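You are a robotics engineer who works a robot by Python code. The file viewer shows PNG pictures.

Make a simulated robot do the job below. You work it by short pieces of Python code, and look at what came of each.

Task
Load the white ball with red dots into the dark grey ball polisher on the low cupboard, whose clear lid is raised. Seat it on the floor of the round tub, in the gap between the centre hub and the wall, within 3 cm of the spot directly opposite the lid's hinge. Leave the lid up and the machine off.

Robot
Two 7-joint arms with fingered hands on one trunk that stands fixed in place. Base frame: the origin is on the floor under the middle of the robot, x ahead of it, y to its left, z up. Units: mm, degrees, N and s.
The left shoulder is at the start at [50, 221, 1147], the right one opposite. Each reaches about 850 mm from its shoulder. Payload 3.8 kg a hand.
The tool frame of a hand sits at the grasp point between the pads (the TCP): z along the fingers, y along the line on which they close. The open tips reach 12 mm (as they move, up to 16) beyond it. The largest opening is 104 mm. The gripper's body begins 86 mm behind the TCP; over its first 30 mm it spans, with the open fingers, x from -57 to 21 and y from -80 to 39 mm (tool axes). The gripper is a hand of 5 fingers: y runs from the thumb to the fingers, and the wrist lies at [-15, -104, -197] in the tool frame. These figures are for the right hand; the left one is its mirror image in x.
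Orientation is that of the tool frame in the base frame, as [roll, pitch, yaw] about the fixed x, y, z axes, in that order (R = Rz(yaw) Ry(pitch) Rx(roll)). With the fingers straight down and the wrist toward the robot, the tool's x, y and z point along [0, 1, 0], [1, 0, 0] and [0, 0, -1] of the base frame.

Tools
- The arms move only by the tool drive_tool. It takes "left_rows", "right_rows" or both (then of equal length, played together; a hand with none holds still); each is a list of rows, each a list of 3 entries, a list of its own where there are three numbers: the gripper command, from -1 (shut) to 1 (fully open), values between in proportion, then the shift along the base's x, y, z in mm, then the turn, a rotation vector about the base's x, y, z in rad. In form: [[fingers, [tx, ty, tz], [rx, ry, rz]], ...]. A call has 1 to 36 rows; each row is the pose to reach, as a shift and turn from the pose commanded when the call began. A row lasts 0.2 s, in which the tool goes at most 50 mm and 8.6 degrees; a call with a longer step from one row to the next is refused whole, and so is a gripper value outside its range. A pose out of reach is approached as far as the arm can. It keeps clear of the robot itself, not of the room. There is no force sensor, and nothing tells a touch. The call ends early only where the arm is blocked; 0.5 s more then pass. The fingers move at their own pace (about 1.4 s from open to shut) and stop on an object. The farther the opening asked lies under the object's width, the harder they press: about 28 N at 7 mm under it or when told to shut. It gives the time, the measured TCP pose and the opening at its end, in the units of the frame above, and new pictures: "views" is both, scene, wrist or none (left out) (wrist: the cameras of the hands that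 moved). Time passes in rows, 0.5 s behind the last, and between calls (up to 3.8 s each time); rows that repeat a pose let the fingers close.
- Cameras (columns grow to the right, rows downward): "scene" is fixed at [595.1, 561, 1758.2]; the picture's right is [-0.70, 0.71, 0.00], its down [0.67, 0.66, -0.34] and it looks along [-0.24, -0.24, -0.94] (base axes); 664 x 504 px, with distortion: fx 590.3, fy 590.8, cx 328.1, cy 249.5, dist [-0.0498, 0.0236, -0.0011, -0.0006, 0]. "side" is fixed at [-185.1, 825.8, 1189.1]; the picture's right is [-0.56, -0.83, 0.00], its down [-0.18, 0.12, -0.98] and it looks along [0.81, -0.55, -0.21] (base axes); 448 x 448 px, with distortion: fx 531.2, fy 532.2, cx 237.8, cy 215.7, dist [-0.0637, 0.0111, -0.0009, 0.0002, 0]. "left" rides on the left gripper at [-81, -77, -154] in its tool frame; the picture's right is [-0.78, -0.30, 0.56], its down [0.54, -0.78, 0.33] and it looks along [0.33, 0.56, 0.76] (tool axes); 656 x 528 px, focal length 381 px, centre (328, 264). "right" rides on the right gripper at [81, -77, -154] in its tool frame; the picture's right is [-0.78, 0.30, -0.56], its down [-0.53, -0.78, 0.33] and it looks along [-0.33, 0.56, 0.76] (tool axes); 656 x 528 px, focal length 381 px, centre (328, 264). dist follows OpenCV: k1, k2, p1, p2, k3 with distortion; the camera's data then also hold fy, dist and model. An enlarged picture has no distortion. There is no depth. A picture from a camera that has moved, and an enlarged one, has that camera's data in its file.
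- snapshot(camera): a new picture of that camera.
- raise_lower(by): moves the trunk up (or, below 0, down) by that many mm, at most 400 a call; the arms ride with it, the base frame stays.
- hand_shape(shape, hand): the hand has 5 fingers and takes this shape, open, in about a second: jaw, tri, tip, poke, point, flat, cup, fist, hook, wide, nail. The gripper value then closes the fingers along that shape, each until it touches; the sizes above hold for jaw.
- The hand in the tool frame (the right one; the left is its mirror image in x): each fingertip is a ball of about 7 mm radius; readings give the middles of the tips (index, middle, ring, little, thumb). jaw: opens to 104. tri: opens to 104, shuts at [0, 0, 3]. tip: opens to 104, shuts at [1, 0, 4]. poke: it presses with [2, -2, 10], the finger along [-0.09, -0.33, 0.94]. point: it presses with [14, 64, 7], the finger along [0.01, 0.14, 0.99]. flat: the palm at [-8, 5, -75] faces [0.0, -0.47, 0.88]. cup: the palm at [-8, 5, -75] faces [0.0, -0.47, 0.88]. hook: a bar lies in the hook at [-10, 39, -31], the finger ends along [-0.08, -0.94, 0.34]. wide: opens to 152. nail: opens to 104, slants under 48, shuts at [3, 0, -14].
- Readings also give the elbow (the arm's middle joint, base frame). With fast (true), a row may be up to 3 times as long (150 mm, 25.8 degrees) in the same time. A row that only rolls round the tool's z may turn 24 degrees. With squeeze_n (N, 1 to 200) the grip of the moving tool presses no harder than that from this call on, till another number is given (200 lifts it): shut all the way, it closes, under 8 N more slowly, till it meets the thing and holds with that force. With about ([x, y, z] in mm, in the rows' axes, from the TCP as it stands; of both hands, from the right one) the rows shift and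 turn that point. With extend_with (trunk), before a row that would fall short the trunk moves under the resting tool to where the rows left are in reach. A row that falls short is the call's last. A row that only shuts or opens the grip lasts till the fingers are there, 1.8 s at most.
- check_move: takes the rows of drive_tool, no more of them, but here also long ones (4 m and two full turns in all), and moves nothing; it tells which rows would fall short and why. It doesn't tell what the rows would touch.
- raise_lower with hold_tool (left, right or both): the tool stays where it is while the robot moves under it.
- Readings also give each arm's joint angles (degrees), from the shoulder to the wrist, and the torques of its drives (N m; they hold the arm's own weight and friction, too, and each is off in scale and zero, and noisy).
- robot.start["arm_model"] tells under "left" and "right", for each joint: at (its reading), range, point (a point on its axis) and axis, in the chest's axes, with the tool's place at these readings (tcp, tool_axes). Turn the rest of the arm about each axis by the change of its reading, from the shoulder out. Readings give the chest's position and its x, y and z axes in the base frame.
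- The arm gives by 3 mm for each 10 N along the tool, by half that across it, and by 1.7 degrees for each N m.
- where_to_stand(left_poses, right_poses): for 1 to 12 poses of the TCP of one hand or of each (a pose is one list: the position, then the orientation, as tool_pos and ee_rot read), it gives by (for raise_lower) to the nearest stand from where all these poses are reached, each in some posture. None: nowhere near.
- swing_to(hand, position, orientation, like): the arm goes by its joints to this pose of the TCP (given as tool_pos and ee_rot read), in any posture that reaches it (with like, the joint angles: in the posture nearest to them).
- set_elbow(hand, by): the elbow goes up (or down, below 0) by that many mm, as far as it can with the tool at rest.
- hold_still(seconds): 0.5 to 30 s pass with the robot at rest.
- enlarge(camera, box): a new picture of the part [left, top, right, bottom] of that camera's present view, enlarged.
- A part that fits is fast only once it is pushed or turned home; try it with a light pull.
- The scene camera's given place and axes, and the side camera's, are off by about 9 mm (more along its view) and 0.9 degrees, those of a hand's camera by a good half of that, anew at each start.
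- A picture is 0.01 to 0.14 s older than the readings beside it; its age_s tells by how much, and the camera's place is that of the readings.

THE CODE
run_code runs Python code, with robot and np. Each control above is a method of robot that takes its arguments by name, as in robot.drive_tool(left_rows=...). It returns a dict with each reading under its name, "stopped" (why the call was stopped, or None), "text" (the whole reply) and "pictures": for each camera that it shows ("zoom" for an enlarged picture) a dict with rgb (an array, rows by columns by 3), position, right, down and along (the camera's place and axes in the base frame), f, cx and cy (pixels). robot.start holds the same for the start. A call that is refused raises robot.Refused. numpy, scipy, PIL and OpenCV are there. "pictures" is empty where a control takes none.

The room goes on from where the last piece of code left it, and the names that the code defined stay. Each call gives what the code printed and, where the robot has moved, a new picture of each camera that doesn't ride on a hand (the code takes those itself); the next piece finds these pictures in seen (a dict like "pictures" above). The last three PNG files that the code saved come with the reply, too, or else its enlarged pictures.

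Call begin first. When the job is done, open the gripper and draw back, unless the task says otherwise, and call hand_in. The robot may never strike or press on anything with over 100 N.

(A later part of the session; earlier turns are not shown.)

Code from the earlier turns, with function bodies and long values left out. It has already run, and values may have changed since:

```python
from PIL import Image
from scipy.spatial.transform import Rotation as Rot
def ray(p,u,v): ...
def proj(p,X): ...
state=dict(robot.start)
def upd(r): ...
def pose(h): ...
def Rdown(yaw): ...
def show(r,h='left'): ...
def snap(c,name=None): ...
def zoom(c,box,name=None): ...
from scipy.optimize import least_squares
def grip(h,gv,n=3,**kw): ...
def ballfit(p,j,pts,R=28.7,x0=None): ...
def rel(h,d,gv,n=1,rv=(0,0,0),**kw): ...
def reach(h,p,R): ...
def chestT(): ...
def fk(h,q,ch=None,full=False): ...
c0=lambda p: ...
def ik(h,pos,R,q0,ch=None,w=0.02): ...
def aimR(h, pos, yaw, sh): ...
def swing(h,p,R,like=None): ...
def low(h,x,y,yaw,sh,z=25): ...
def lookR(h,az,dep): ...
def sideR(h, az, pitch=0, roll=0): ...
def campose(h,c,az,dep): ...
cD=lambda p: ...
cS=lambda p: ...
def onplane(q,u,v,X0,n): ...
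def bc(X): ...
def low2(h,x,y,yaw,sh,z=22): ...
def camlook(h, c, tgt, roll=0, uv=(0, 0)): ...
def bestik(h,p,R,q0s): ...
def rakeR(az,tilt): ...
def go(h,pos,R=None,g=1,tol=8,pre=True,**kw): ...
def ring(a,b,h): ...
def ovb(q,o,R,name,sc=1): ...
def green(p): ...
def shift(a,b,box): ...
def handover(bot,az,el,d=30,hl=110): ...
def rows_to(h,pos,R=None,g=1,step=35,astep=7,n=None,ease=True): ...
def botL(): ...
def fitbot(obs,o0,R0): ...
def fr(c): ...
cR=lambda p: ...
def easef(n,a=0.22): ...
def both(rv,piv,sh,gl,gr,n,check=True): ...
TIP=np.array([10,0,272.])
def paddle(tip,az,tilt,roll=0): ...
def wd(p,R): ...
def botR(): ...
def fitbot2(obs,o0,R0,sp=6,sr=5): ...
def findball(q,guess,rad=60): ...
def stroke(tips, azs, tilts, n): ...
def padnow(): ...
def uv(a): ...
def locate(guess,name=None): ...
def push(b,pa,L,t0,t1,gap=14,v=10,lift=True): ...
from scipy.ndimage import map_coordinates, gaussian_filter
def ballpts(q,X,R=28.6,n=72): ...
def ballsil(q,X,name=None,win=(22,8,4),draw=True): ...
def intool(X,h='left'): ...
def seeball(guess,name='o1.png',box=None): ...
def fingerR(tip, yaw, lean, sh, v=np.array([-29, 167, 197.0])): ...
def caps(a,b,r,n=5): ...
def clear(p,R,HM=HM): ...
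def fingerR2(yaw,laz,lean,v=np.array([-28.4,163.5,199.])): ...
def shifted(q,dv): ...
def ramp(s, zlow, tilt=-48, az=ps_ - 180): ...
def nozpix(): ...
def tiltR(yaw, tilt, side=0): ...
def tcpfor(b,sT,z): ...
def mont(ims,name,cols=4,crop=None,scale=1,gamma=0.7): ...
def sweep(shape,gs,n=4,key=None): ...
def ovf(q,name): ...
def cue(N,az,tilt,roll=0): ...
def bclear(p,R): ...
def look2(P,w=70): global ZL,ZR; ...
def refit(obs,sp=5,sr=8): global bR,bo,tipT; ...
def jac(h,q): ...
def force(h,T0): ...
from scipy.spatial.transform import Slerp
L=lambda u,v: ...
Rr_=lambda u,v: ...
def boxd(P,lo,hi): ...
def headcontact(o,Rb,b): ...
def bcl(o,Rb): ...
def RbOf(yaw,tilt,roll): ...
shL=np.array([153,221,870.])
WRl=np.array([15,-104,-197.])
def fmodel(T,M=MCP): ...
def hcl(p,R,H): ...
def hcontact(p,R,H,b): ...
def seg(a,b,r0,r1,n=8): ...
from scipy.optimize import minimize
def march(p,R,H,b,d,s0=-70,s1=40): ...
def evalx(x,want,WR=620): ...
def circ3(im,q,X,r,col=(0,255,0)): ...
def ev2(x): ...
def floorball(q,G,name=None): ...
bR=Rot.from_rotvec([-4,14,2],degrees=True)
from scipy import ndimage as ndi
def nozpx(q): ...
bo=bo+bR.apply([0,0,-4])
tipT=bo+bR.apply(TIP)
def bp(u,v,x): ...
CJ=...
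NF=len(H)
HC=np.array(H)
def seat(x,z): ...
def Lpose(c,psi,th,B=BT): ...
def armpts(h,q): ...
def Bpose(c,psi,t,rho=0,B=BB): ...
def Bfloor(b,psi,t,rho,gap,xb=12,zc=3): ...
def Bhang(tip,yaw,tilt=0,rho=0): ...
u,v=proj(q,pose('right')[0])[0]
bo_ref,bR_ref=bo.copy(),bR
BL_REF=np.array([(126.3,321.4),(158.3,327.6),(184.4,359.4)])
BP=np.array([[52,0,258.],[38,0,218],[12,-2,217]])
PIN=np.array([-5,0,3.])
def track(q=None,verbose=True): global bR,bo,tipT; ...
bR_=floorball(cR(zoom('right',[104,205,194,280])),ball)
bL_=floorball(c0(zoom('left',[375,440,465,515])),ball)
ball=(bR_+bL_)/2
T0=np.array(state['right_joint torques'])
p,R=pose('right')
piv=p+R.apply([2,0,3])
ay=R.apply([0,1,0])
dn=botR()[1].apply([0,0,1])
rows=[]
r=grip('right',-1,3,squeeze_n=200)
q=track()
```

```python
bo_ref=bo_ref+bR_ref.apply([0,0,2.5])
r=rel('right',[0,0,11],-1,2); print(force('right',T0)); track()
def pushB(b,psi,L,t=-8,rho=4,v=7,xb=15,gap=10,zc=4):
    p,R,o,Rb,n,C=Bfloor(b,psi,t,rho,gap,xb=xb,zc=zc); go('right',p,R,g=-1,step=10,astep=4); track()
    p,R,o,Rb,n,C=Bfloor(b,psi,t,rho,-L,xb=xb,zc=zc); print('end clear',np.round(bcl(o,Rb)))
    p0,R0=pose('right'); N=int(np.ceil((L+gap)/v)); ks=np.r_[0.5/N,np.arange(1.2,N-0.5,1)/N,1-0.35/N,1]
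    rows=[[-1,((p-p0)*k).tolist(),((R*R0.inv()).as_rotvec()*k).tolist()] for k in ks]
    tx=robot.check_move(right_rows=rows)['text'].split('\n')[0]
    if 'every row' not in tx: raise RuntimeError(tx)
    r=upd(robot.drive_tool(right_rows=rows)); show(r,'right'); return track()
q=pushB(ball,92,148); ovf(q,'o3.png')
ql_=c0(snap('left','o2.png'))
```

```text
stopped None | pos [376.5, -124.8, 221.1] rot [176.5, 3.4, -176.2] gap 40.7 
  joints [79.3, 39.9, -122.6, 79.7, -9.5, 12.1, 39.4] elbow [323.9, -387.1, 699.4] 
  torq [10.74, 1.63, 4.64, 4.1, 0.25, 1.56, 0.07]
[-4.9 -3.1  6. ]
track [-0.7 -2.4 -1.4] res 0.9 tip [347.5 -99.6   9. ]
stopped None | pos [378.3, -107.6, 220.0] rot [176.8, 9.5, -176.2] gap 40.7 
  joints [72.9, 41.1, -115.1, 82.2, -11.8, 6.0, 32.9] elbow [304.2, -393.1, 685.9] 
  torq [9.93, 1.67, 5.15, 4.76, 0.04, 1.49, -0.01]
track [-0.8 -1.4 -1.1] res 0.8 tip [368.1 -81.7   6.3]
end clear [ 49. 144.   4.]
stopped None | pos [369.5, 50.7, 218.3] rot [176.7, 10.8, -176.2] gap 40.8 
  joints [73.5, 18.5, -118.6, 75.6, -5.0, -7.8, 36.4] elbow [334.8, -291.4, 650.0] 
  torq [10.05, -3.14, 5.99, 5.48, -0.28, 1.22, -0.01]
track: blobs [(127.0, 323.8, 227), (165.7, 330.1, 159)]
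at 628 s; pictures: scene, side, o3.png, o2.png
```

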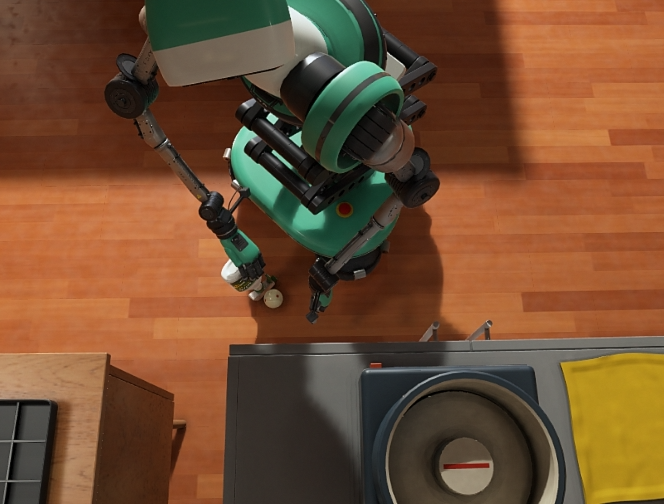

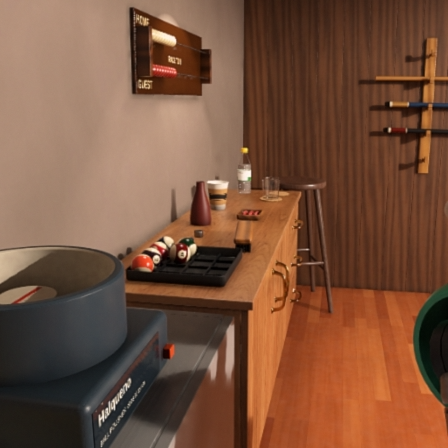

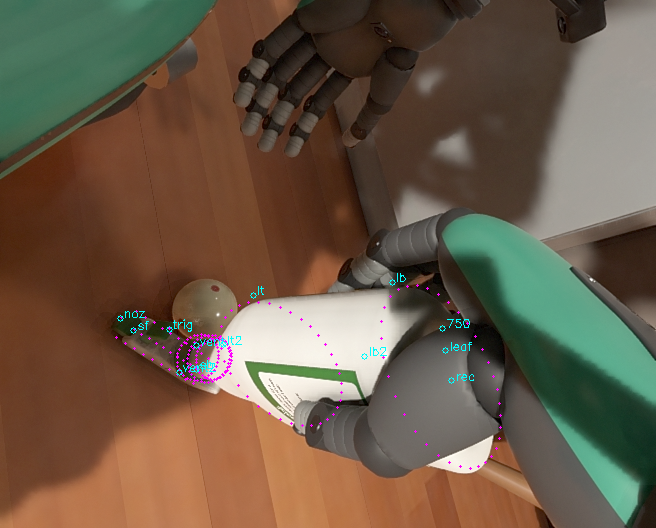

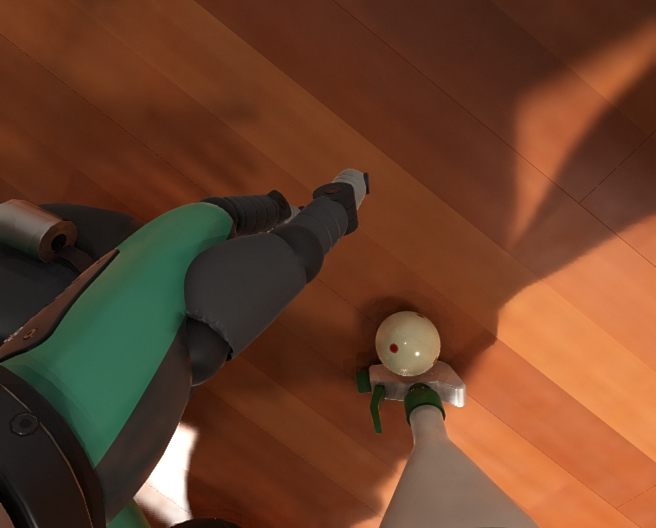

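```python
o,d=ray(ql_,408,343); G=o+d*(28.6-o[2])/d[2]
ZL=c0(zoom('left',[340,290,490,440])); ball=floorball(ZL,G,'o1.png')
def nozpx2():
    box=[80,280,240,408]; Z=zoom('right',box); im=gaussian_filter(Z['rgb'].astype(float),(1.2,1.2,0)); sx=Z['rgb'].shape[1]/160.
    m=(im[...,1]>im[...,0]*1.02+1)&(im[...,1]>im[...,2]*1.45)
    lab,n=ndi.label(ndi.binary_opening(m,iterations=3)); C=[(ndi.center_of_mass(lab==k)[::-1],(lab==k).sum()) for k in range(1,n+1) if (lab==k).sum()>1200]
    out=Z['rgb'].copy(); out[ndi.binary_dilation(lab>0)&(lab==0)]=(255,0,255); Image.fromarray(out).save('o2.png')
    return sorted([(round(float(80+(c[0]+.5)/sx-.5),1),round(float(280+(c[1]+.5)/sx-.5),1),int(a/sx/sx)) for c,a in C])
print(nozpx2())
nozpx_old=nozpx; nozpx=lambda q=None:nozpx2()
q=track(); ovf(ZL,'o3.png')
o,Rb=botR(); print('ball in bottle',Rb.inv().apply(ball-o))
```

```text
ball [362.96 117.43  26.97] floor [362.99 118.37  28.6 ] inl 66
[(128.1, 324.0, 345), (167.4, 331.1, 137), (185.7, 357.3, 318)]
track [-0.9 -1.3 -2. ] res 4.1 tip [363.6  77.    4.5]
ball in bottle [  9.72  44.29 253.83]
at 628 s; pictures: o1.png, o2.png, o3.png
```

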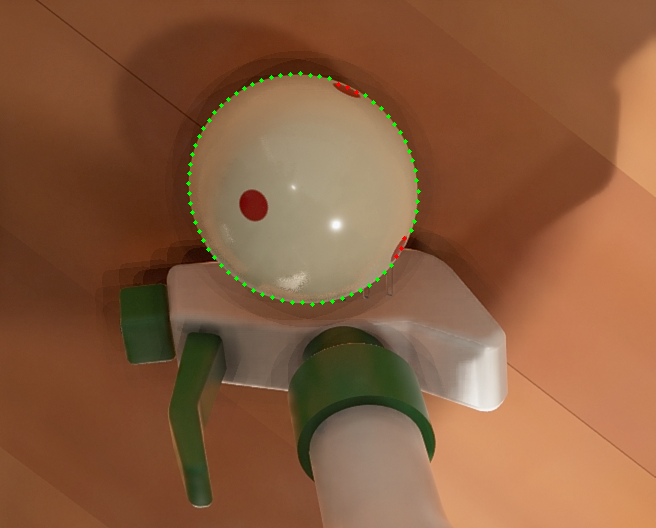

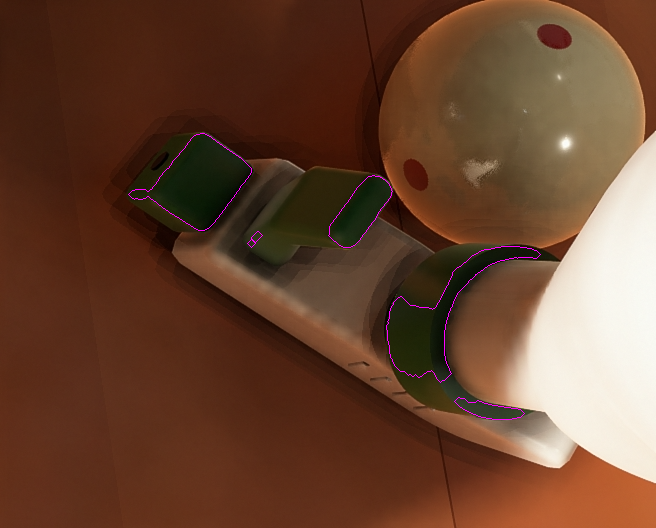

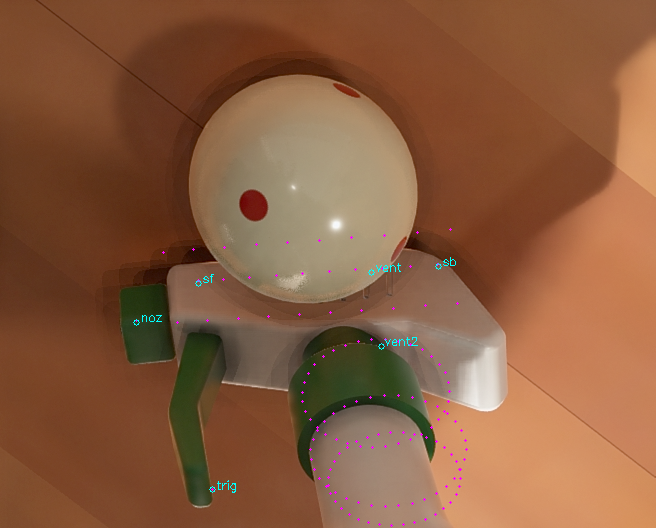

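```python
def nozpx2():
    box=[70,270,240,406]; Z=zoom('right',box); im=gaussian_filter(Z['rgb'].astype(float),(1.2,1.2,0)); sx=Z['rgb'].shape[1]/170.
    m=(im[...,1]>im[...,0]*0.72+1)&(im[...,1]>im[...,2]*1.9)
    lab,n=ndi.label(ndi.binary_opening(m,iterations=3)); C=[(ndi.center_of_mass(lab==k)[::-1],(lab==k).sum()) for k in range(1,n+1) if (lab==k).sum()>2000]
    out=Z['rgb'].copy(); out[ndi.binary_dilation(lab>0)&(lab==0)]=(255,0,255); globals()['dbg']=out
    return sorted([(round(float(70+(c[0]+.5)/sx-.5),1),round(float(270+(c[1]+.5)/sx-.5),1),int(a/sx/sx)) for c,a in C])
print(nozpx2()); Image.fromarray(dbg).save('o2.png'); track()
PSI=120; SC=ball+uv(PSI)*90; SC[2]=47
pL0,RL0=Lpose(SC,PSI,42); print('tips z',(pL0+RL0.apply([J_[0] for J_ in CJ]))[:,2].round(1),np.linalg.norm(pL0+RL0.apply(WRl)-shL),hcl(pL0,RL0,HC).round())
def rest(pl_,Rl_,o,Rb,c0_):
    W=pl_+Rl_.apply(HC[:NF,:3]); rr=HC[:NF,3]+28.6
    con=[{'type':'ineq','fun':lambda c:np.linalg.norm(W-c,axis=1)-rr},{'type':'ineq','fun':lambda c:headcontact(o,Rb,c)[0]},{'type':'ineq','fun':lambda c:c[2]-28.6}]
    s=minimize(lambda c:c[2]+1e-3*np.sum((c-c0_)[:2]**2),c0_+[0,0,8],constraints=con,method='SLSQP'); return s.x
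qr_=np.array(state['right_joint angles'])
for L_ in (-10,60,70,75,80,85,90,95,100):
    p,R,o,Rb,n,C=Bfloor(ball,PSI,-24,3,-L_,xb=20,zc=2); qr_,e1,e2=ik('right',p,R,qr_)
    c=rest(pL0,RL0,o,Rb,ball+uv(PSI)*min(L_,85)); d,n,C=headcontact(o,Rb,c)
    print(L_,'ball',c.round(1),'tool',RL0.inv().apply(c-pL0).round(1),'on head',C.round(1),n.round(2),'R',qr_.round(),round(e1,1))
```

```text
[(126.1, 324.4, 456), (158.4, 331.5, 461), (185.9, 356.8, 512)]
track [-0.4 -0.5 -2.1] res 1.5 tip [361.1  74.8   4.4]
tips z [17.9  9.1 16.6 39.9] 615.2642458332108 [37. 35. 49.  2.]
-10 ball [368.  109.7  28.6] tool [ 11.5 -33.5  68.6] on head [ 19.6  12.5 266.6] [-0.46  0.79  0.41] R [  67.   -2. -119.   12.   -6.   62.   23.] 1.0
60 ball [333.  170.3  28.6] tool [11.5 18.5 21.7] on head [ 19.6  12.5 266.6] [-0.46  0.79  0.41] R [  69.   -1. -119.   26.   -7.   49.   26.] 0.0
70 ball [328.  179.   28.6] tool [11.5 25.9 15.1] on head [ 19.6  12.5 266.6] [-0.46  0.79  0.41] R [  68.   -1. -119.   27.   -7.   48.   26.] 0.0
75 ball [325.5 183.3  28.6] tool [11.5 29.7 11.7] on head [ 19.6  12.5 266.6] [-0.46  0.79  0.41] R [  68.   -2. -119.   27.   -7.   47.   26.] 0.0
80 ball [322.6 185.8  31.8] tool [12.8 30.2  6.9] on head [ 21.1  12.5 263.2] [-0.46  0.79  0.41] R [  68.   -2. -119.   27.   -7.   47.   26.] 0.0
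85 ball [321.3 188.7  35.8] tool [12.5 29.9  1.8] on head [ 21.   12.5 258.7] [-0.46  0.79  0.41] R [  68.   -2. -119.   28.   -7.   46.   26.] 0.0
90 ball [319.5 191.4  39.8] tool [12.6 29.6 -3.3] on head [ 21.4  12.5 254.4] [-0.46  0.79  0.41] R [  68.   -3. -119.   28.   -7.   46.   26.] 0.0
95 ball [317.8 194.1  43.9] tool [12.8 29.3 -8.5] on head [ 21.7  12.5 250. ] [-0.46  0.79  0.41] R [  68.   -3. -119.   28.   -7.   45.   26.] 0.0
100 ball [315.3 196.   48.6] tool [ 13.9  28.2 -13.9] on head [ 23.2  12.5 246. ] [-0.45  0.78  0.44] R [  67.   -4. -120.   28.   -7.   45.   27.] 0.0
at 628 s; pictures: o2.png
```

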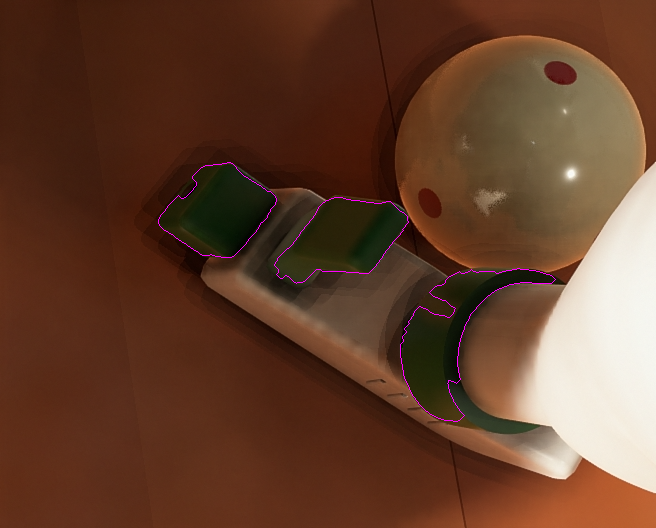

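```python
r=rel('right',-uv(92)*10+[0,0,2],-1,2)
p,R,o,Rb,n,C=Bfloor(ball,PSI,-12,1,12,xb=19,zc=4); go('right',p,R,g=-1,step=12,astep=5); track()
go('left',pL0+[0,0,35],RL0,g=-0.9,step=20)
go('left',pL0+[0,0,6],RL0,g=-0.9,step=10)
TL0=np.array(state['left_joint torques'])
go('left',pL0,RL0,g=-0.9,step=4)
p,R=pose('left'); T=np.array(state['left_fingertips']); print('left err',p-pL0,'tips',(p+R.apply(T)).round(1),force('left',TL0))
def strokeB(b,psi,wps,rho=1,xb=19):
    # wps: (advance, tilt, lowest z, rows)
    p0,R0=pose('right'); rows=[]; pa,Ra=p0,R0
    for L_,t,zc,n_ in wps:
        pb_,Rb2=Bfloor(b,psi,t,rho,-L_,xb=xb,zc=zc)[:2]; sl=Slerp([0,1],Rot.concatenate([Ra,Rb2]))
        for k in np.arange(1,n_+1)/n_: rows.append([-1,(pa*(1-k)+pb_*k-p0).tolist(),(sl(k)*R0.inv()).as_rotvec().tolist()])
        pa,Ra=pb_,Rb2
    tx=robot.check_move(right_rows=rows)['text'].split('\n')[0]
    if 'every row' not in tx: raise RuntimeError(tx)
    r=upd(robot.drive_tool(right_rows=rows)); show(r,'right'); return track()
track(); ball0=ball.copy()
q=strokeB(ball0,PSI,[(-5,-12,4,2),(30,-16,4,6),(58,-21,3,5),(66,-22,3,3)])
Image.fromarray(np.clip(255*(q['rgb']/255.)**0.7,0,255).astype(np.uint8)).save('o3.png')
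u,v=proj(q,ball0+uv(PSI)*72)[0]; ZR=cR(zoom('right',[int(u-85),int(v-80),int(u+85),int(v+56)]))
ball=floorball(ZR,ball0+uv(PSI)*70,'o1.png'); print('tool',intool(ball))
ql_=c0(snap('left','o2.png'))
```

```text
stopped None | pos [370.2, 41.6, 222.8] rot [176.4, 10.8, -176.3] gap 40.8 
  joints [73.8, 20.5, -118.5, 77.3, -5.4, -7.6, 36.0] elbow [334.5, -298.0, 652.9] 
  torq [10.77, -3.25, 5.79, 5.31, -0.21, 1.36, 0.01]
stopped None | pos [409.9, 40.2, 214.9] rot [172.2, 14.6, -151.1] gap 40.8 
  joints [80.4, 11.1, -126.7, 57.2, -9.8, 23.6, 31.2] elbow [362.9, -254.6, 668.5] 
  torq [13.31, -2.53, 5.52, 2.98, 0.55, 1.34, 0.04]
track [-0.1  0.4 -1.6] res 0.7 tip [393.3  77.    3.4]
stopped None | pos [341.8, 174.3, 92.7] rot [-137.7, 0.0, -149.9] gap 3.0 
  joints [19.4, 10.6, -21.6, 53.4, 14.8, -35.4, 131.9] elbow [123.4, 263.5, 581.9] 
  torq [2.08, 1.16, 1.02, 4.49, -0.2, 0.04, 0.05]
stopped None | pos [343.1, 178.6, 62.5] rot [-138.2, -0.2, -149.9] gap 3.0 
  joints [28.0, 6.8, -22.1, 34.8, 18.4, -27.1, 126.6] elbow [165.5, 244.3, 579.3] 
  torq [3.61, 0.77, 0.75, 3.18, -0.19, 0.02, 0.1]
stopped None | pos [342.9, 177.2, 57.2] rot [-138.2, 0.4, -150.0] gap 3.0 
  joints [30.6, 5.3, -22.2, 29.1, 18.7, -24.0, 125.7] elbow [178.8, 235.0, 577.9] 
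  torq [3.88, 0.29, 0.7, 2.55, -0.16, 0.1, 0.01]
left err [0.35 0.43 0.05] tips [[332.5 221.4  18.1]
 [312.6 211.8   9.2]
 [293.3 198.7  16.6]
 [274.4 187.3  39.7]
 [363.5 250.6  57.3]] [-4.1  1.5 16.3]
track [-0.   0.4 -1.5] res 0.7 tip [394.1  76.    3.4]
stopped None | pos [387.8, 78.8, 206.5] rot [161.2, 15.4, -153.1] gap 40.8 
  joints [70.0, 5.3, -117.8, 40.7, -7.7, 38.3, 22.8] elbow [329.3, -223.4, 635.3] 
  torq [11.4, -4.91, 4.68, 3.36, 0.93, 1.95, 0.0]
track [ 0.2  1.2 -1.2] res 1.1 tip [353.2 148.2   5.7]
ball [333.8  187.29  28.01] floor [333.82 186.72  28.6 ] inl 65
tool [ 3.11 28.63 13.18]
at 638 s; pictures: scene, side, o3.png, o1.png, o2.png
```

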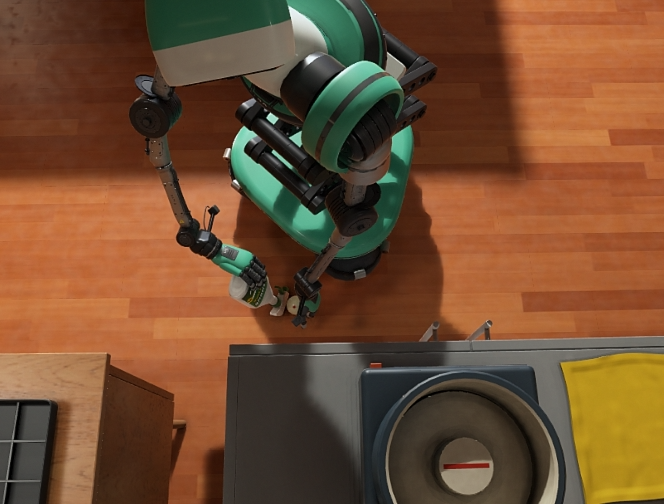

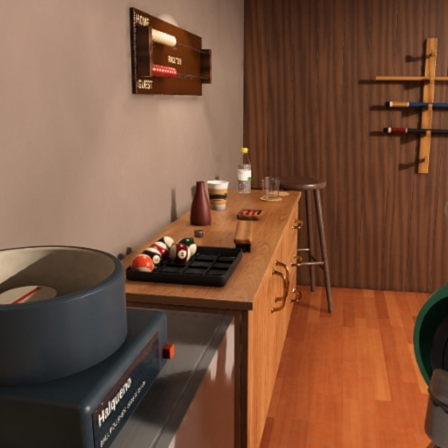

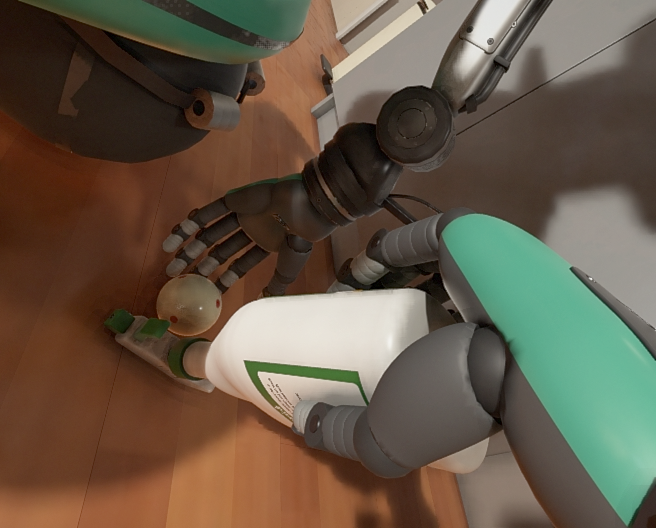

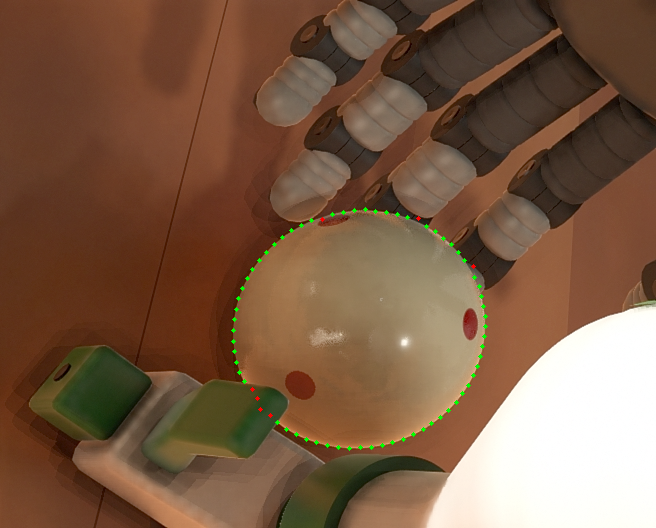

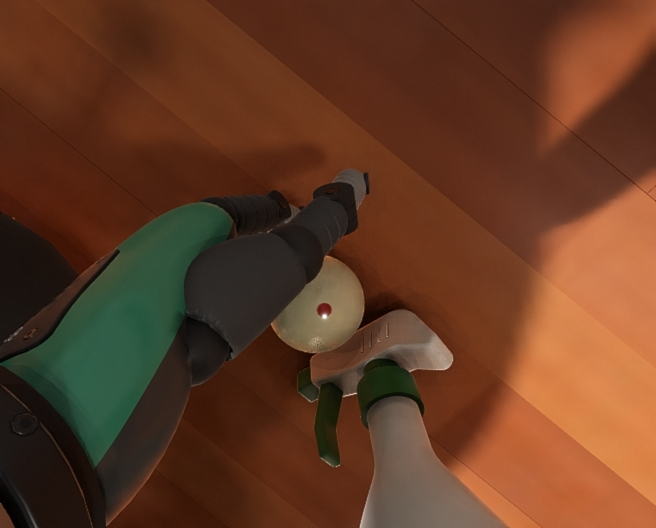

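```python
LB=[215,195,475,405]
def lball(G,name='o1.png'):
    global ZL
    ZL=c0(zoom('left',LB)); X,n=ballsil(ZL,G,name); print('ball',X.round(1),'inl',n,'tool',intool(X).round(1)); return X
X=lball(ball-[3,0,0]); ovf(ZL,'o2.png'); o,Rb=botR(); print('in bottle',Rb.inv().apply(X-o))
```

```text
ball [328.8 182.4  27.1] inl 51 tool [ 9.6 28.7 15.1]
in bottle [ 14.38  46.75 267.95]
at 638 s; pictures: o1.png, o2.png
```

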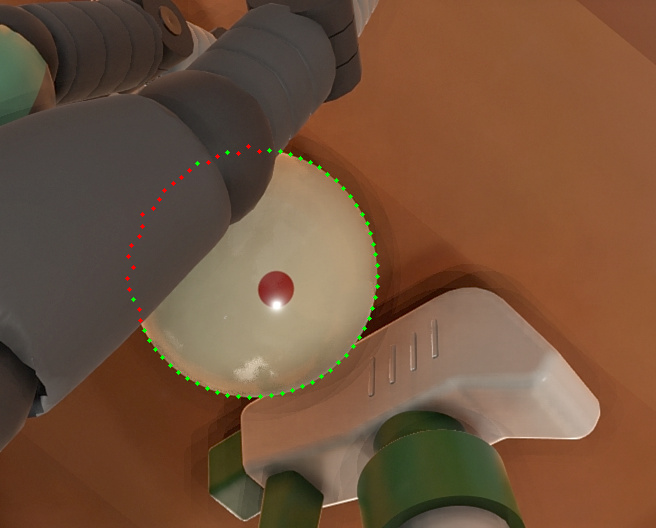

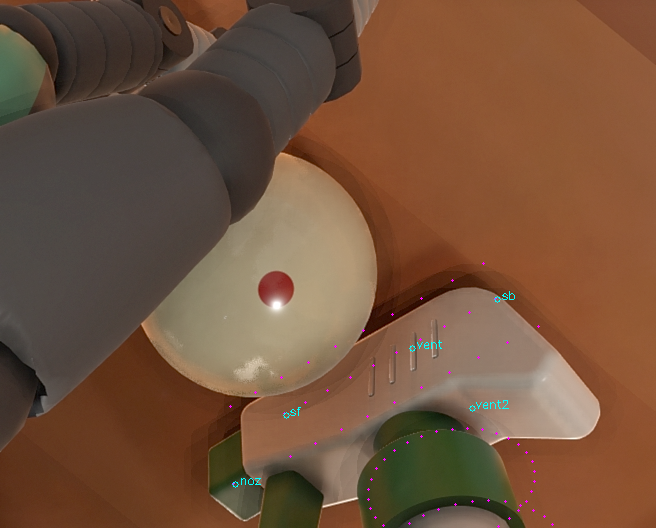

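```python
def status(G=None,name='o1.png'):
    global bt_last
    p,R=pose('left'); G=p+R.apply(bt_last) if G is None else G
    X=lball(G,name); bt_last=intool(X); o,Rb=botR(); print('   in bottle',Rb.inv().apply(X-o).round(1),'head low',bcl(o,Rb)[2].round(1),'t',state['t']); return X
q=strokeB(ball0,PSI,[(72,-23,3,2),(81,-24,3,3),(90,-24,5,3)],xb=21)
bt_last=np.array([11,29,0.]); X=status()
Image.fromarray(np.clip(255*(q['rgb']/255.)**0.7,0,255).astype(np.uint8)).save('o3.png')
print(upd(robot.hold_still(seconds=0.5))['left_fingertips']); X=status(name='o2.png')
```

```text
stopped None | pos [382.1, 91.9, 206.5] rot [159.7, 15.9, -153.6] gap 40.4 
  joints [68.2, 3.1, -116.5, 37.5, -7.4, 39.8, 21.4] elbow [321.1, -211.8, 627.2] 
  torq [10.62, -7.16, 4.86, 4.84, 1.17, 2.6, 0.08]
track [ 2.3  2.2 -0.7] res 0.9 tip [347.2 159.4   5.2]
ball [325.7 188.5  27.2] inl 45 tool [10.2 33.9 11.5]
   in bottle [ 15.2  41.4 264.9] head low 1.5 t 640.5
[[-13.8, 60.3, -0.4], [10.0, 67.2, 5.3], [32.5, 59.3, 1.2], [54.4, 43.4, -15.9], [-54.5, 39.9, -35.3]]
ball [325.6 187.7  26.8] inl 46 tool [10.7 33.4 12.3]
   in bottle [ 15.8  40.2 264.9] head low 1.5 t 641.0
at 641 s; pictures: scene, side, o1.png, o3.png, o2.png
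```

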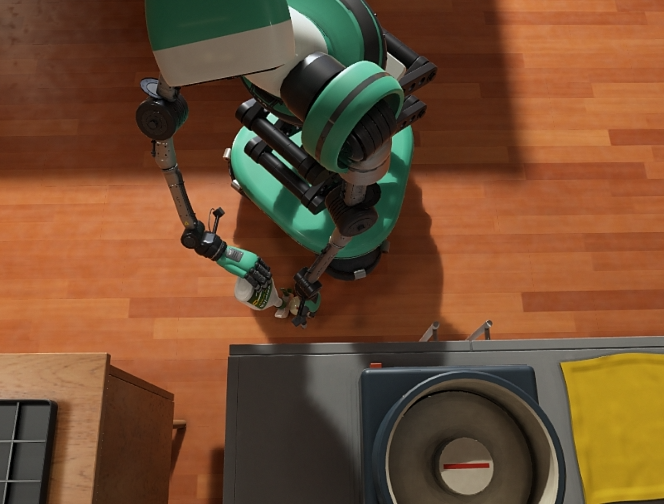

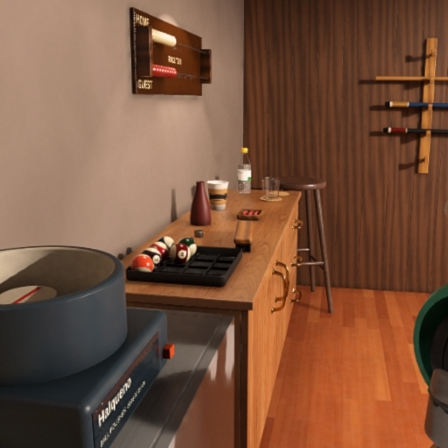

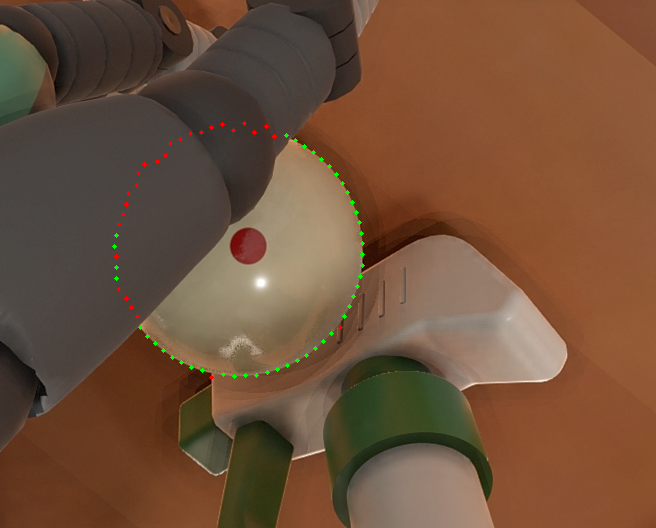

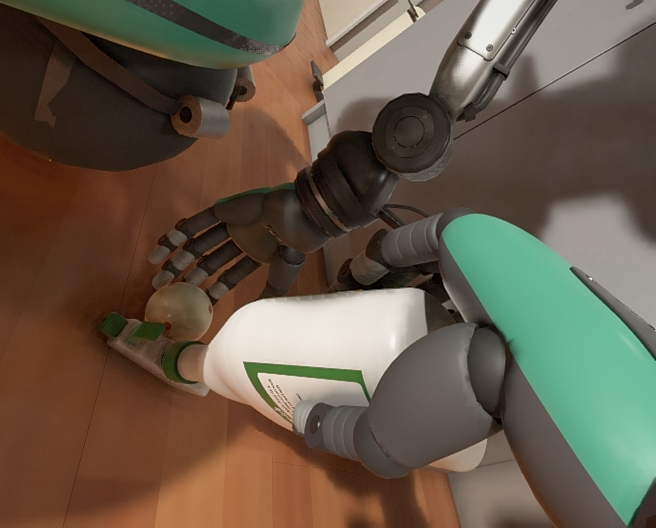

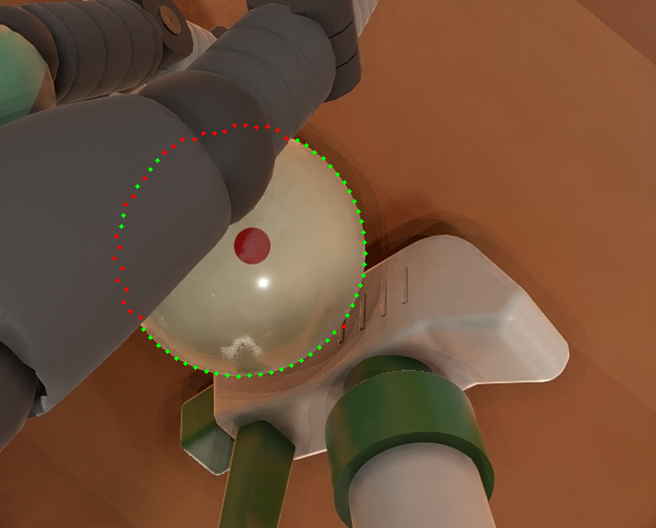

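```python
for i in range(5):
    r=rel('right',uv(PSI)*5+[0,0,1.2],-1,2); q=track(); X=status()
    print('   tips',r['left_fingertips'][:3])
    if bt_last[2]<-6 or abs(bt_last[0]-11)>7: break
Image.fromarray(np.clip(255*(q['rgb']/255.)**0.7,0,255).astype(np.uint8)).save('o3.png')
```

```text
stopped None | pos [378.9, 96.8, 209.1] rot [159.7, 15.9, -153.6] gap 40.3 
  joints [68.4, 3.3, -116.6, 38.9, -7.6, 38.7, 21.7] elbow [319.6, -211.2, 629.6] 
  torq [10.33, -6.98, 5.06, 4.33, 1.23, 2.68, 0.02]
track [ 2.4  3.2 -1.2] res 1.0 tip [341.3 161.7   7.5]
ball [321.1 189.8  32.4] inl 49 tool [13.6 33.3  5. ]
   in bottle [ 14.6  41.1 261.5] head low 3.4 t 641.8
   tips [[-12.8, 58.9, -0.8], [9.5, 66.0, 6.1], [32.5, 59.3, 1.2]]
stopped None | pos [376.3, 100.3, 209.7] rot [159.7, 15.9, -153.7] gap 40.3 
  joints [68.2, 2.9, -116.5, 39.0, -7.6, 38.3, 21.7] elbow [320.9, -210.2, 630.8] 
  torq [10.98, -6.55, 4.74, 4.9, 1.13, 2.58, 0.07]
track [ 2.6  3.4 -0.7] res 0.9 tip [338.4 164.3   8. ]
ball [319.5 192.7  36.5] inl 48 tool [13.4 32.8 -0.2]
   in bottle [ 14.   41.9 257.7] head low 3.7 t 643.1
   tips [[-12.9, 59.3, -0.4], [9.8, 65.9, 5.8], [32.5, 59.3, 1.2]]
stopped None | pos [373.3, 105.4, 209.8] rot [159.8, 15.9, -153.5] gap 40.3 
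  joints [68.3, 2.8, -116.7, 39.9, -7.7, 37.3, 22.1] elbow [322.5, -207.6, 633.4] 
  torq [10.65, -7.13, 4.83, 5.6, 1.18, 2.69, 0.13]
track [ 3.3  3.8 -0.5] res 0.9 tip [335.3 166.8   7.3]
ball [317.2 194.2  37.8] inl 47 tool [14.7 33.8 -2.7]
   in bottle [ 14.2  41.3 255.1] head low 2.9 t 644.0
   tips [[-12.9, 59.3, -0.4], [8.9, 65.7, 5.3], [32.5, 59.3, 1.2]]
stopped None | pos [371.2, 109.3, 211.3] rot [159.8, 15.9, -153.5] gap 40.3 
  joints [68.4, 2.8, -116.8, 40.7, -7.8, 36.4, 22.3] elbow [316.8, -210.5, 629.7] 
  torq [9.87, -7.73, 5.19, 5.53, 1.23, 2.89, 0.1]
track [ 3.7  4.6 -0.4] res 0.7 tip [331.4 167.9   8.4]
ball [314.3 194.9  41. ] inl 43 tool [16.7 33.1 -6.4]
   in bottle [ 14.1  41.  252.5] head low 3.7 t 645.1
   tips [[-12.9, 59.3, -0.4], [9.8, 66.1, 5.7], [32.5, 59.3, 1.2]]
at 645 s; pictures: scene, side, o1.png, o3.png
```

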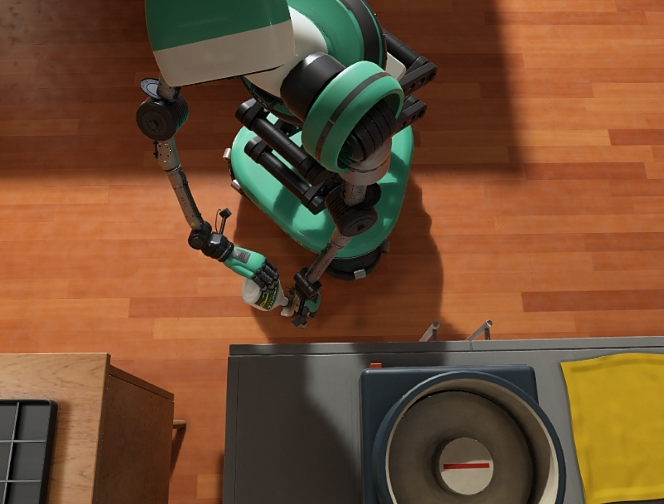

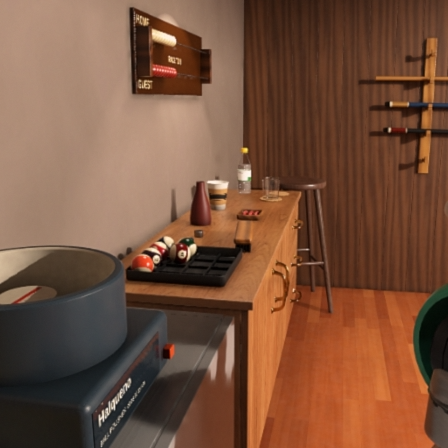

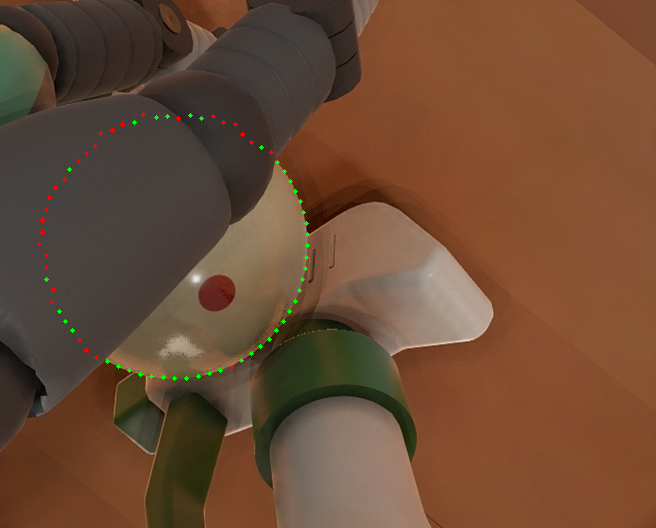

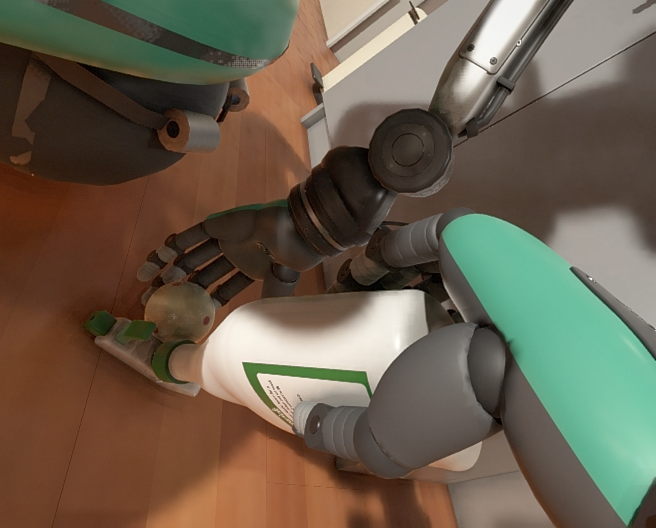

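```python
def bang():
    o,Rb=botR(); e=(Rb*Rdown(0).inv())
    y=Rb.apply([0,1,0]); yaw=np.degrees(np.arctan2(y[1],y[0])); tl=np.degrees(np.arcsin(y[2])); D=(RbOf(yaw,tl,0).inv()*Rb).as_rotvec(degrees=True)
    return yaw,-tl,D[1]
print(bang(),bR.as_rotvec(degrees=True))
BT=np.array([12.5,32,-12]); BB=np.array([15,41.3,257.])
PATH=[(55,46,-22),(70,52,-19),(88,60,-15),(110,69,-10),(137,80,-5),(168,92,-1),(202,103,0),(236,112,0),(266,118,0)]
CXY=(pose('left')[0]+pose('left')[1].apply(BT))[:2]; print(CXY)
def steprows(targets,n):
    rows={'left_rows':[],'right_rows':[]}
    for h,gv,j in (('left',-0.9,0),('right',-1,1)):
        p0,R0=pose(h); pa,Ra=p0,R0
        for tg in targets:
            pb_,Rb2=tg[j]; sl=Slerp([0,1],Rot.concatenate([Ra,Rb2]))
            for k in (np.arange(1,n+1)/n): rows[h+'_rows'].append([gv,(pa*(1-k)+pb_*k-p0).tolist(),(sl(k)*R0.inv()).as_rotvec().tolist()])
            pa,Ra=pb_,Rb2
    return rows
def tg(z,th,t,rho): c=np.r_[CXY,z]; return Lpose(c,PSI,th,BT),Bpose(c,PSI,t,rho,BB)[:2]
for rho in (5,9):
    rows=steprows([tg(z,th,t,rho) for z,th,t in PATH],3); print(robot.check_move(**rows)['text'])
for z,th,t in PATH: (p,R),(p2,R2)=tg(z,th,t,5); print(z,th,np.linalg.norm(p+R.apply(WRl)-shL).round(),hcl(p,R,HC).round(),p2.round(),(p2+R2.apply([81,-77,-154])).round())
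```

```text
(np.float64(117.93664965586936), np.float64(-19.93583341037127), np.float64(5.0052740994189975)) [-0.12 20.43  4.12]
[316.54 199.46]
every row is in reach
left fingertips at the last pose, as now bent (base frame): [[350.0, 190.0, 248.0], [334.0, 171.0, 244.0], [311.0, 167.0, 248.0], [280.0, 175.0, 254.0], [366.0, 245.0, 248.0]]
right fingertips at the last pose, as now bent (base frame): [[325.0, 193.0, 462.0], [337.0, 204.0, 467.0], [350.0, 213.0, 475.0], [361.0, 219.0, 491.0], [364.0, 146.0, 465.0]]
every row is in reach
left fingertips at the last pose, as now bent (base frame): [[350.0, 190.0, 248.0], [334.0, 171.0, 244.0], [311.0, 167.0, 248.0], [280.0, 175.0, 254.0], [366.0, 245.0, 248.0]]
right fingertips at the last pose, as now bent (base frame): [[337.0, 200.0, 462.0], [349.0, 211.0, 465.0], [362.0, 220.0, 473.0], [374.0, 226.0, 488.0], [375.0, 153.0, 463.0]]
55 46 606.0 [40. 36. 49. 12.] [382. 110. 226.] [346. -56. 312.]
70 52 594.0 [40. 36. 48. 26.] [377. 118. 246.] [339. -44. 339.]
88 60 586.0 [36. 38. 49. 43.] [371. 128. 271.] [330. -27. 372.]
110 69 582.0 [34. 41. 50. 65.] [363. 143. 300.] [317.  -5. 411.]
137 80 584.0 [34. 36. 52. 94.] [354. 157. 332.] [304.  18. 452.]
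168 92 593.0 [ 33.  33.  58. 127.] [347. 169. 367.] [292.  37. 493.]
202 103 601.0 [ 33.  41.  68. 161.] [346. 172. 401.] [290.  42. 529.]
236 112 604.0 [ 33.  58.  81. 191.] [346. 172. 435.] [290.  42. 563.]
266 118 599.0 [ 33.  78.  95. 220.] [346. 172. 465.] [290.  42. 593.]
at 645 s; pictures: scene, side
```

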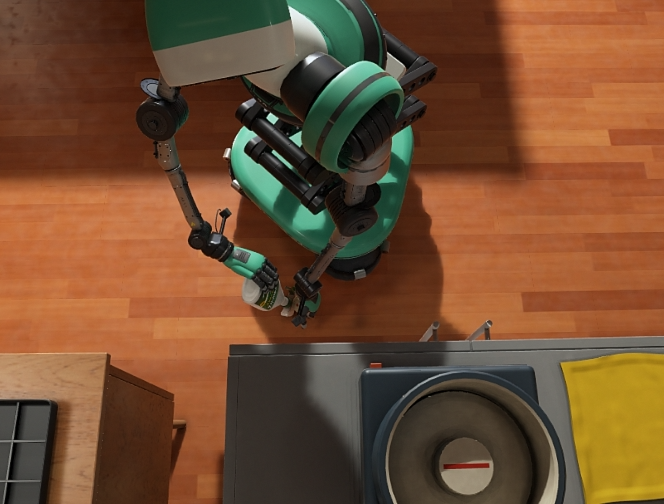

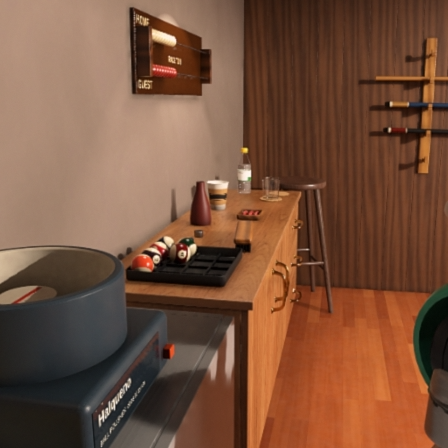

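```python
PATH[0]=(55,46,-20); PATH[1]=(70,52,-18)
def liftstep(k,n=3,dump=None):
    z,th,t=PATH[k]; rho=float(np.clip(bang()[2],3,10))
    rows=steprows([tg(z,th,t,rho)],n)
    r=upd(robot.drive_tool(**rows)); el=pose('left')[0]-tg(z,th,t,rho)[0][0]; er=pose('right')[0]-tg(z,th,t,rho)[1][0]
    print('step',k,r['stopped'],'errL',el.round(1),'errR',er.round(1),np.round(r['left_joint angles']),np.round(r['right_joint angles']))
    q=track()
    try: X=status()
    except Exception as e: print('no ball fit',e)
    return q
ims=[]
for k in range(3):
    q=liftstep(k); ims.append(q['rgb'])
    if bt_last[2]>3 or abs(bt_last[0]-12)>11: print('STOP'); break
mont(ims,'o3.png',cols=3,crop=[50,170,330,420],scale=1.6)
```

```text
step 0 None errL [-0.4  0.5  0.4] errR [0.4 1.3 0.2] [ 26.   9. -22.  38.  29. -25. 117.] [  72.    3. -118.   45.   -9.   36.   26.]
track [ 3.7  5.4 -0.5] res 0.8 tip [334.  171.5  26.8]
ball [312.5 197.7  56.9] inl 39 tool [ 16.8  30.7 -12.9]
   in bottle [ 17.2  41.6 255.7] head low 21.7 t 646.2
step 1 None errL [ 1.  -2.2 -0.8] errR [ 0.5 -0.8 -0.8] [ 21.  13. -22.  46.  42. -25. 107.] [  76.    6. -120.   55.  -10.   29.   29.]
track [3.5 7.1 0.3] res 0.7 tip [332.  169.7  42.9]
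ball [311.8 195.7  69. ] inl 42 tool [ 18.4  32.9 -13.1]
   in bottle [ 16.8  39.2 258.3] head low 37.2 t 647.5
step 2 None errL [ 0.3  1.  -0.8] errR [-1.9  0.8  0.2] [ 18.  18. -24.  51.  67. -24.  89.] [  83.    6. -125.   64.  -11.   21.   36.]
track [3.3 7.6 0.5] res 0.7 tip [332.1 169.4  63. ]
ball [311.9 196.5  87.4] inl 40 tool [ 18.7  31.3 -11.5]
   in bottle [ 16.3  38.7 258. ] head low 57.5 t 648.9
at 649 s; pictures: scene, side, o1.png, o3.png
```

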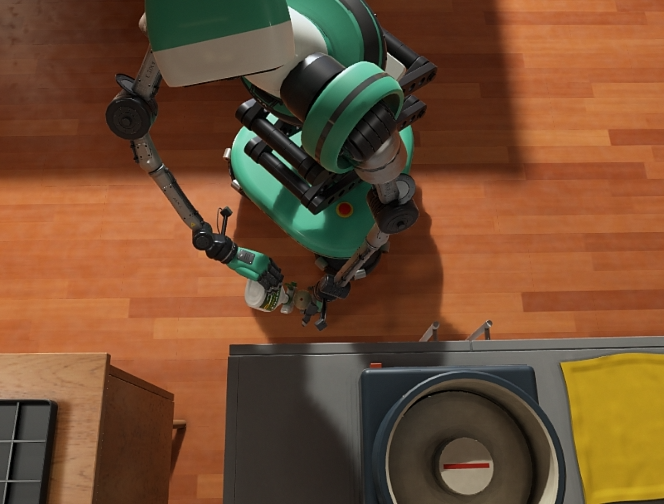

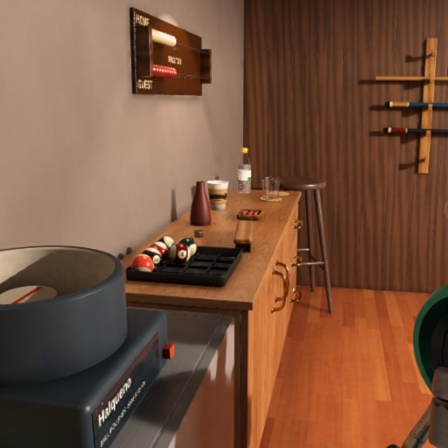

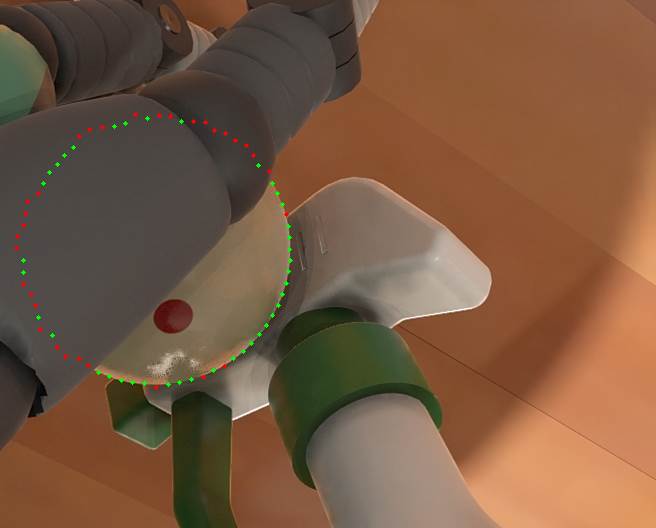

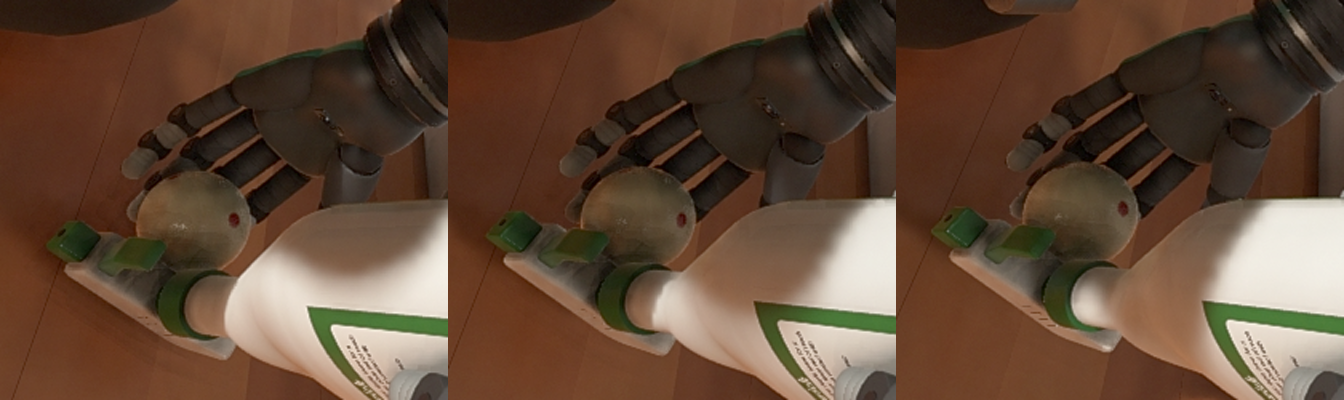

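```python
BB=np.array([17,40.5,257.]); ims=[]
for k in range(3,7):
    q=liftstep(k,4); ims.append(q['rgb'])
    if bt_last[2]>3 or abs(bt_last[0]-14)>11: print('STOP'); break
mont(ims,'o3.png',cols=2,crop=[50,150,350,420],scale=1.6)
```

```text
step 3 None errL [-1.2 -1.  -0.6] errR [ 1.1  0.8 -0.4] [ 13.  19. -18.  54.  85. -29.  69.] [  93.    1. -132.   73.  -10.   12.   44.]
track [3.4 8.  0.2] res 0.5 tip [339.9 169.1  86.9]
ball [312.6 193.9 107.6] inl 40 tool [17.1 32.9 -8.7]
   in bottle [ 23.   38.2 259.4] head low 82.4 t 650.4
step 4 None errL [-0.3 -0.2  1.2] errR [ 0.6 -1.2 -1.4] [ 11.  17.  -8.  52. 101. -41.  48.] [ 103.   -5. -138.   82.   -5.    3.   52.]
track [2.9 8.2 0.1] res 0.5 tip [338.9 168.1 116.5]
ball [314.7 199.5 141.1] inl 34 tool [ 13.8  29.1 -13.7]
   in bottle [ 18.4  41.5 252.3] head low 112.7 t 652.3
step 5 None errL [ 0.4  0.7 -2.1] errR [-0.7 -0.8  2.2] [ 12.  16.  -2.  46. 110. -55.  36.] [ 114.  -13. -142.   89.    2.   -3.   58.]
track [ 2.5  8.5 -0.1] res 0.4 tip [338.  167.5 153.7]
ball [313.4 200.6 169. ] inl 38 tool [ 15.4  28.8 -14.1]
   in bottle [ 16.7  41.4 258.8] head low 150.6 t 654.1
step 6 None errL [-0.6 -0.8  2.4] errR [0.5 0.1 0.3] [ 12.  16.   1.  44. 115. -67.  32.] [ 122.  -16. -141.   94.    6.   -3.   61.]
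track [2.4 9.  0.3] res 0.3 tip [338.2 166.9 186.7]
ball [311.6 200.1 205.4] inl 40 tool [ 15.6  30.4 -14.9]
   in bottle [ 19.5  42.2 255.1] head low 183.5 t 655.5
at 656 s; pictures: scene, side, o1.png, o3.png
```

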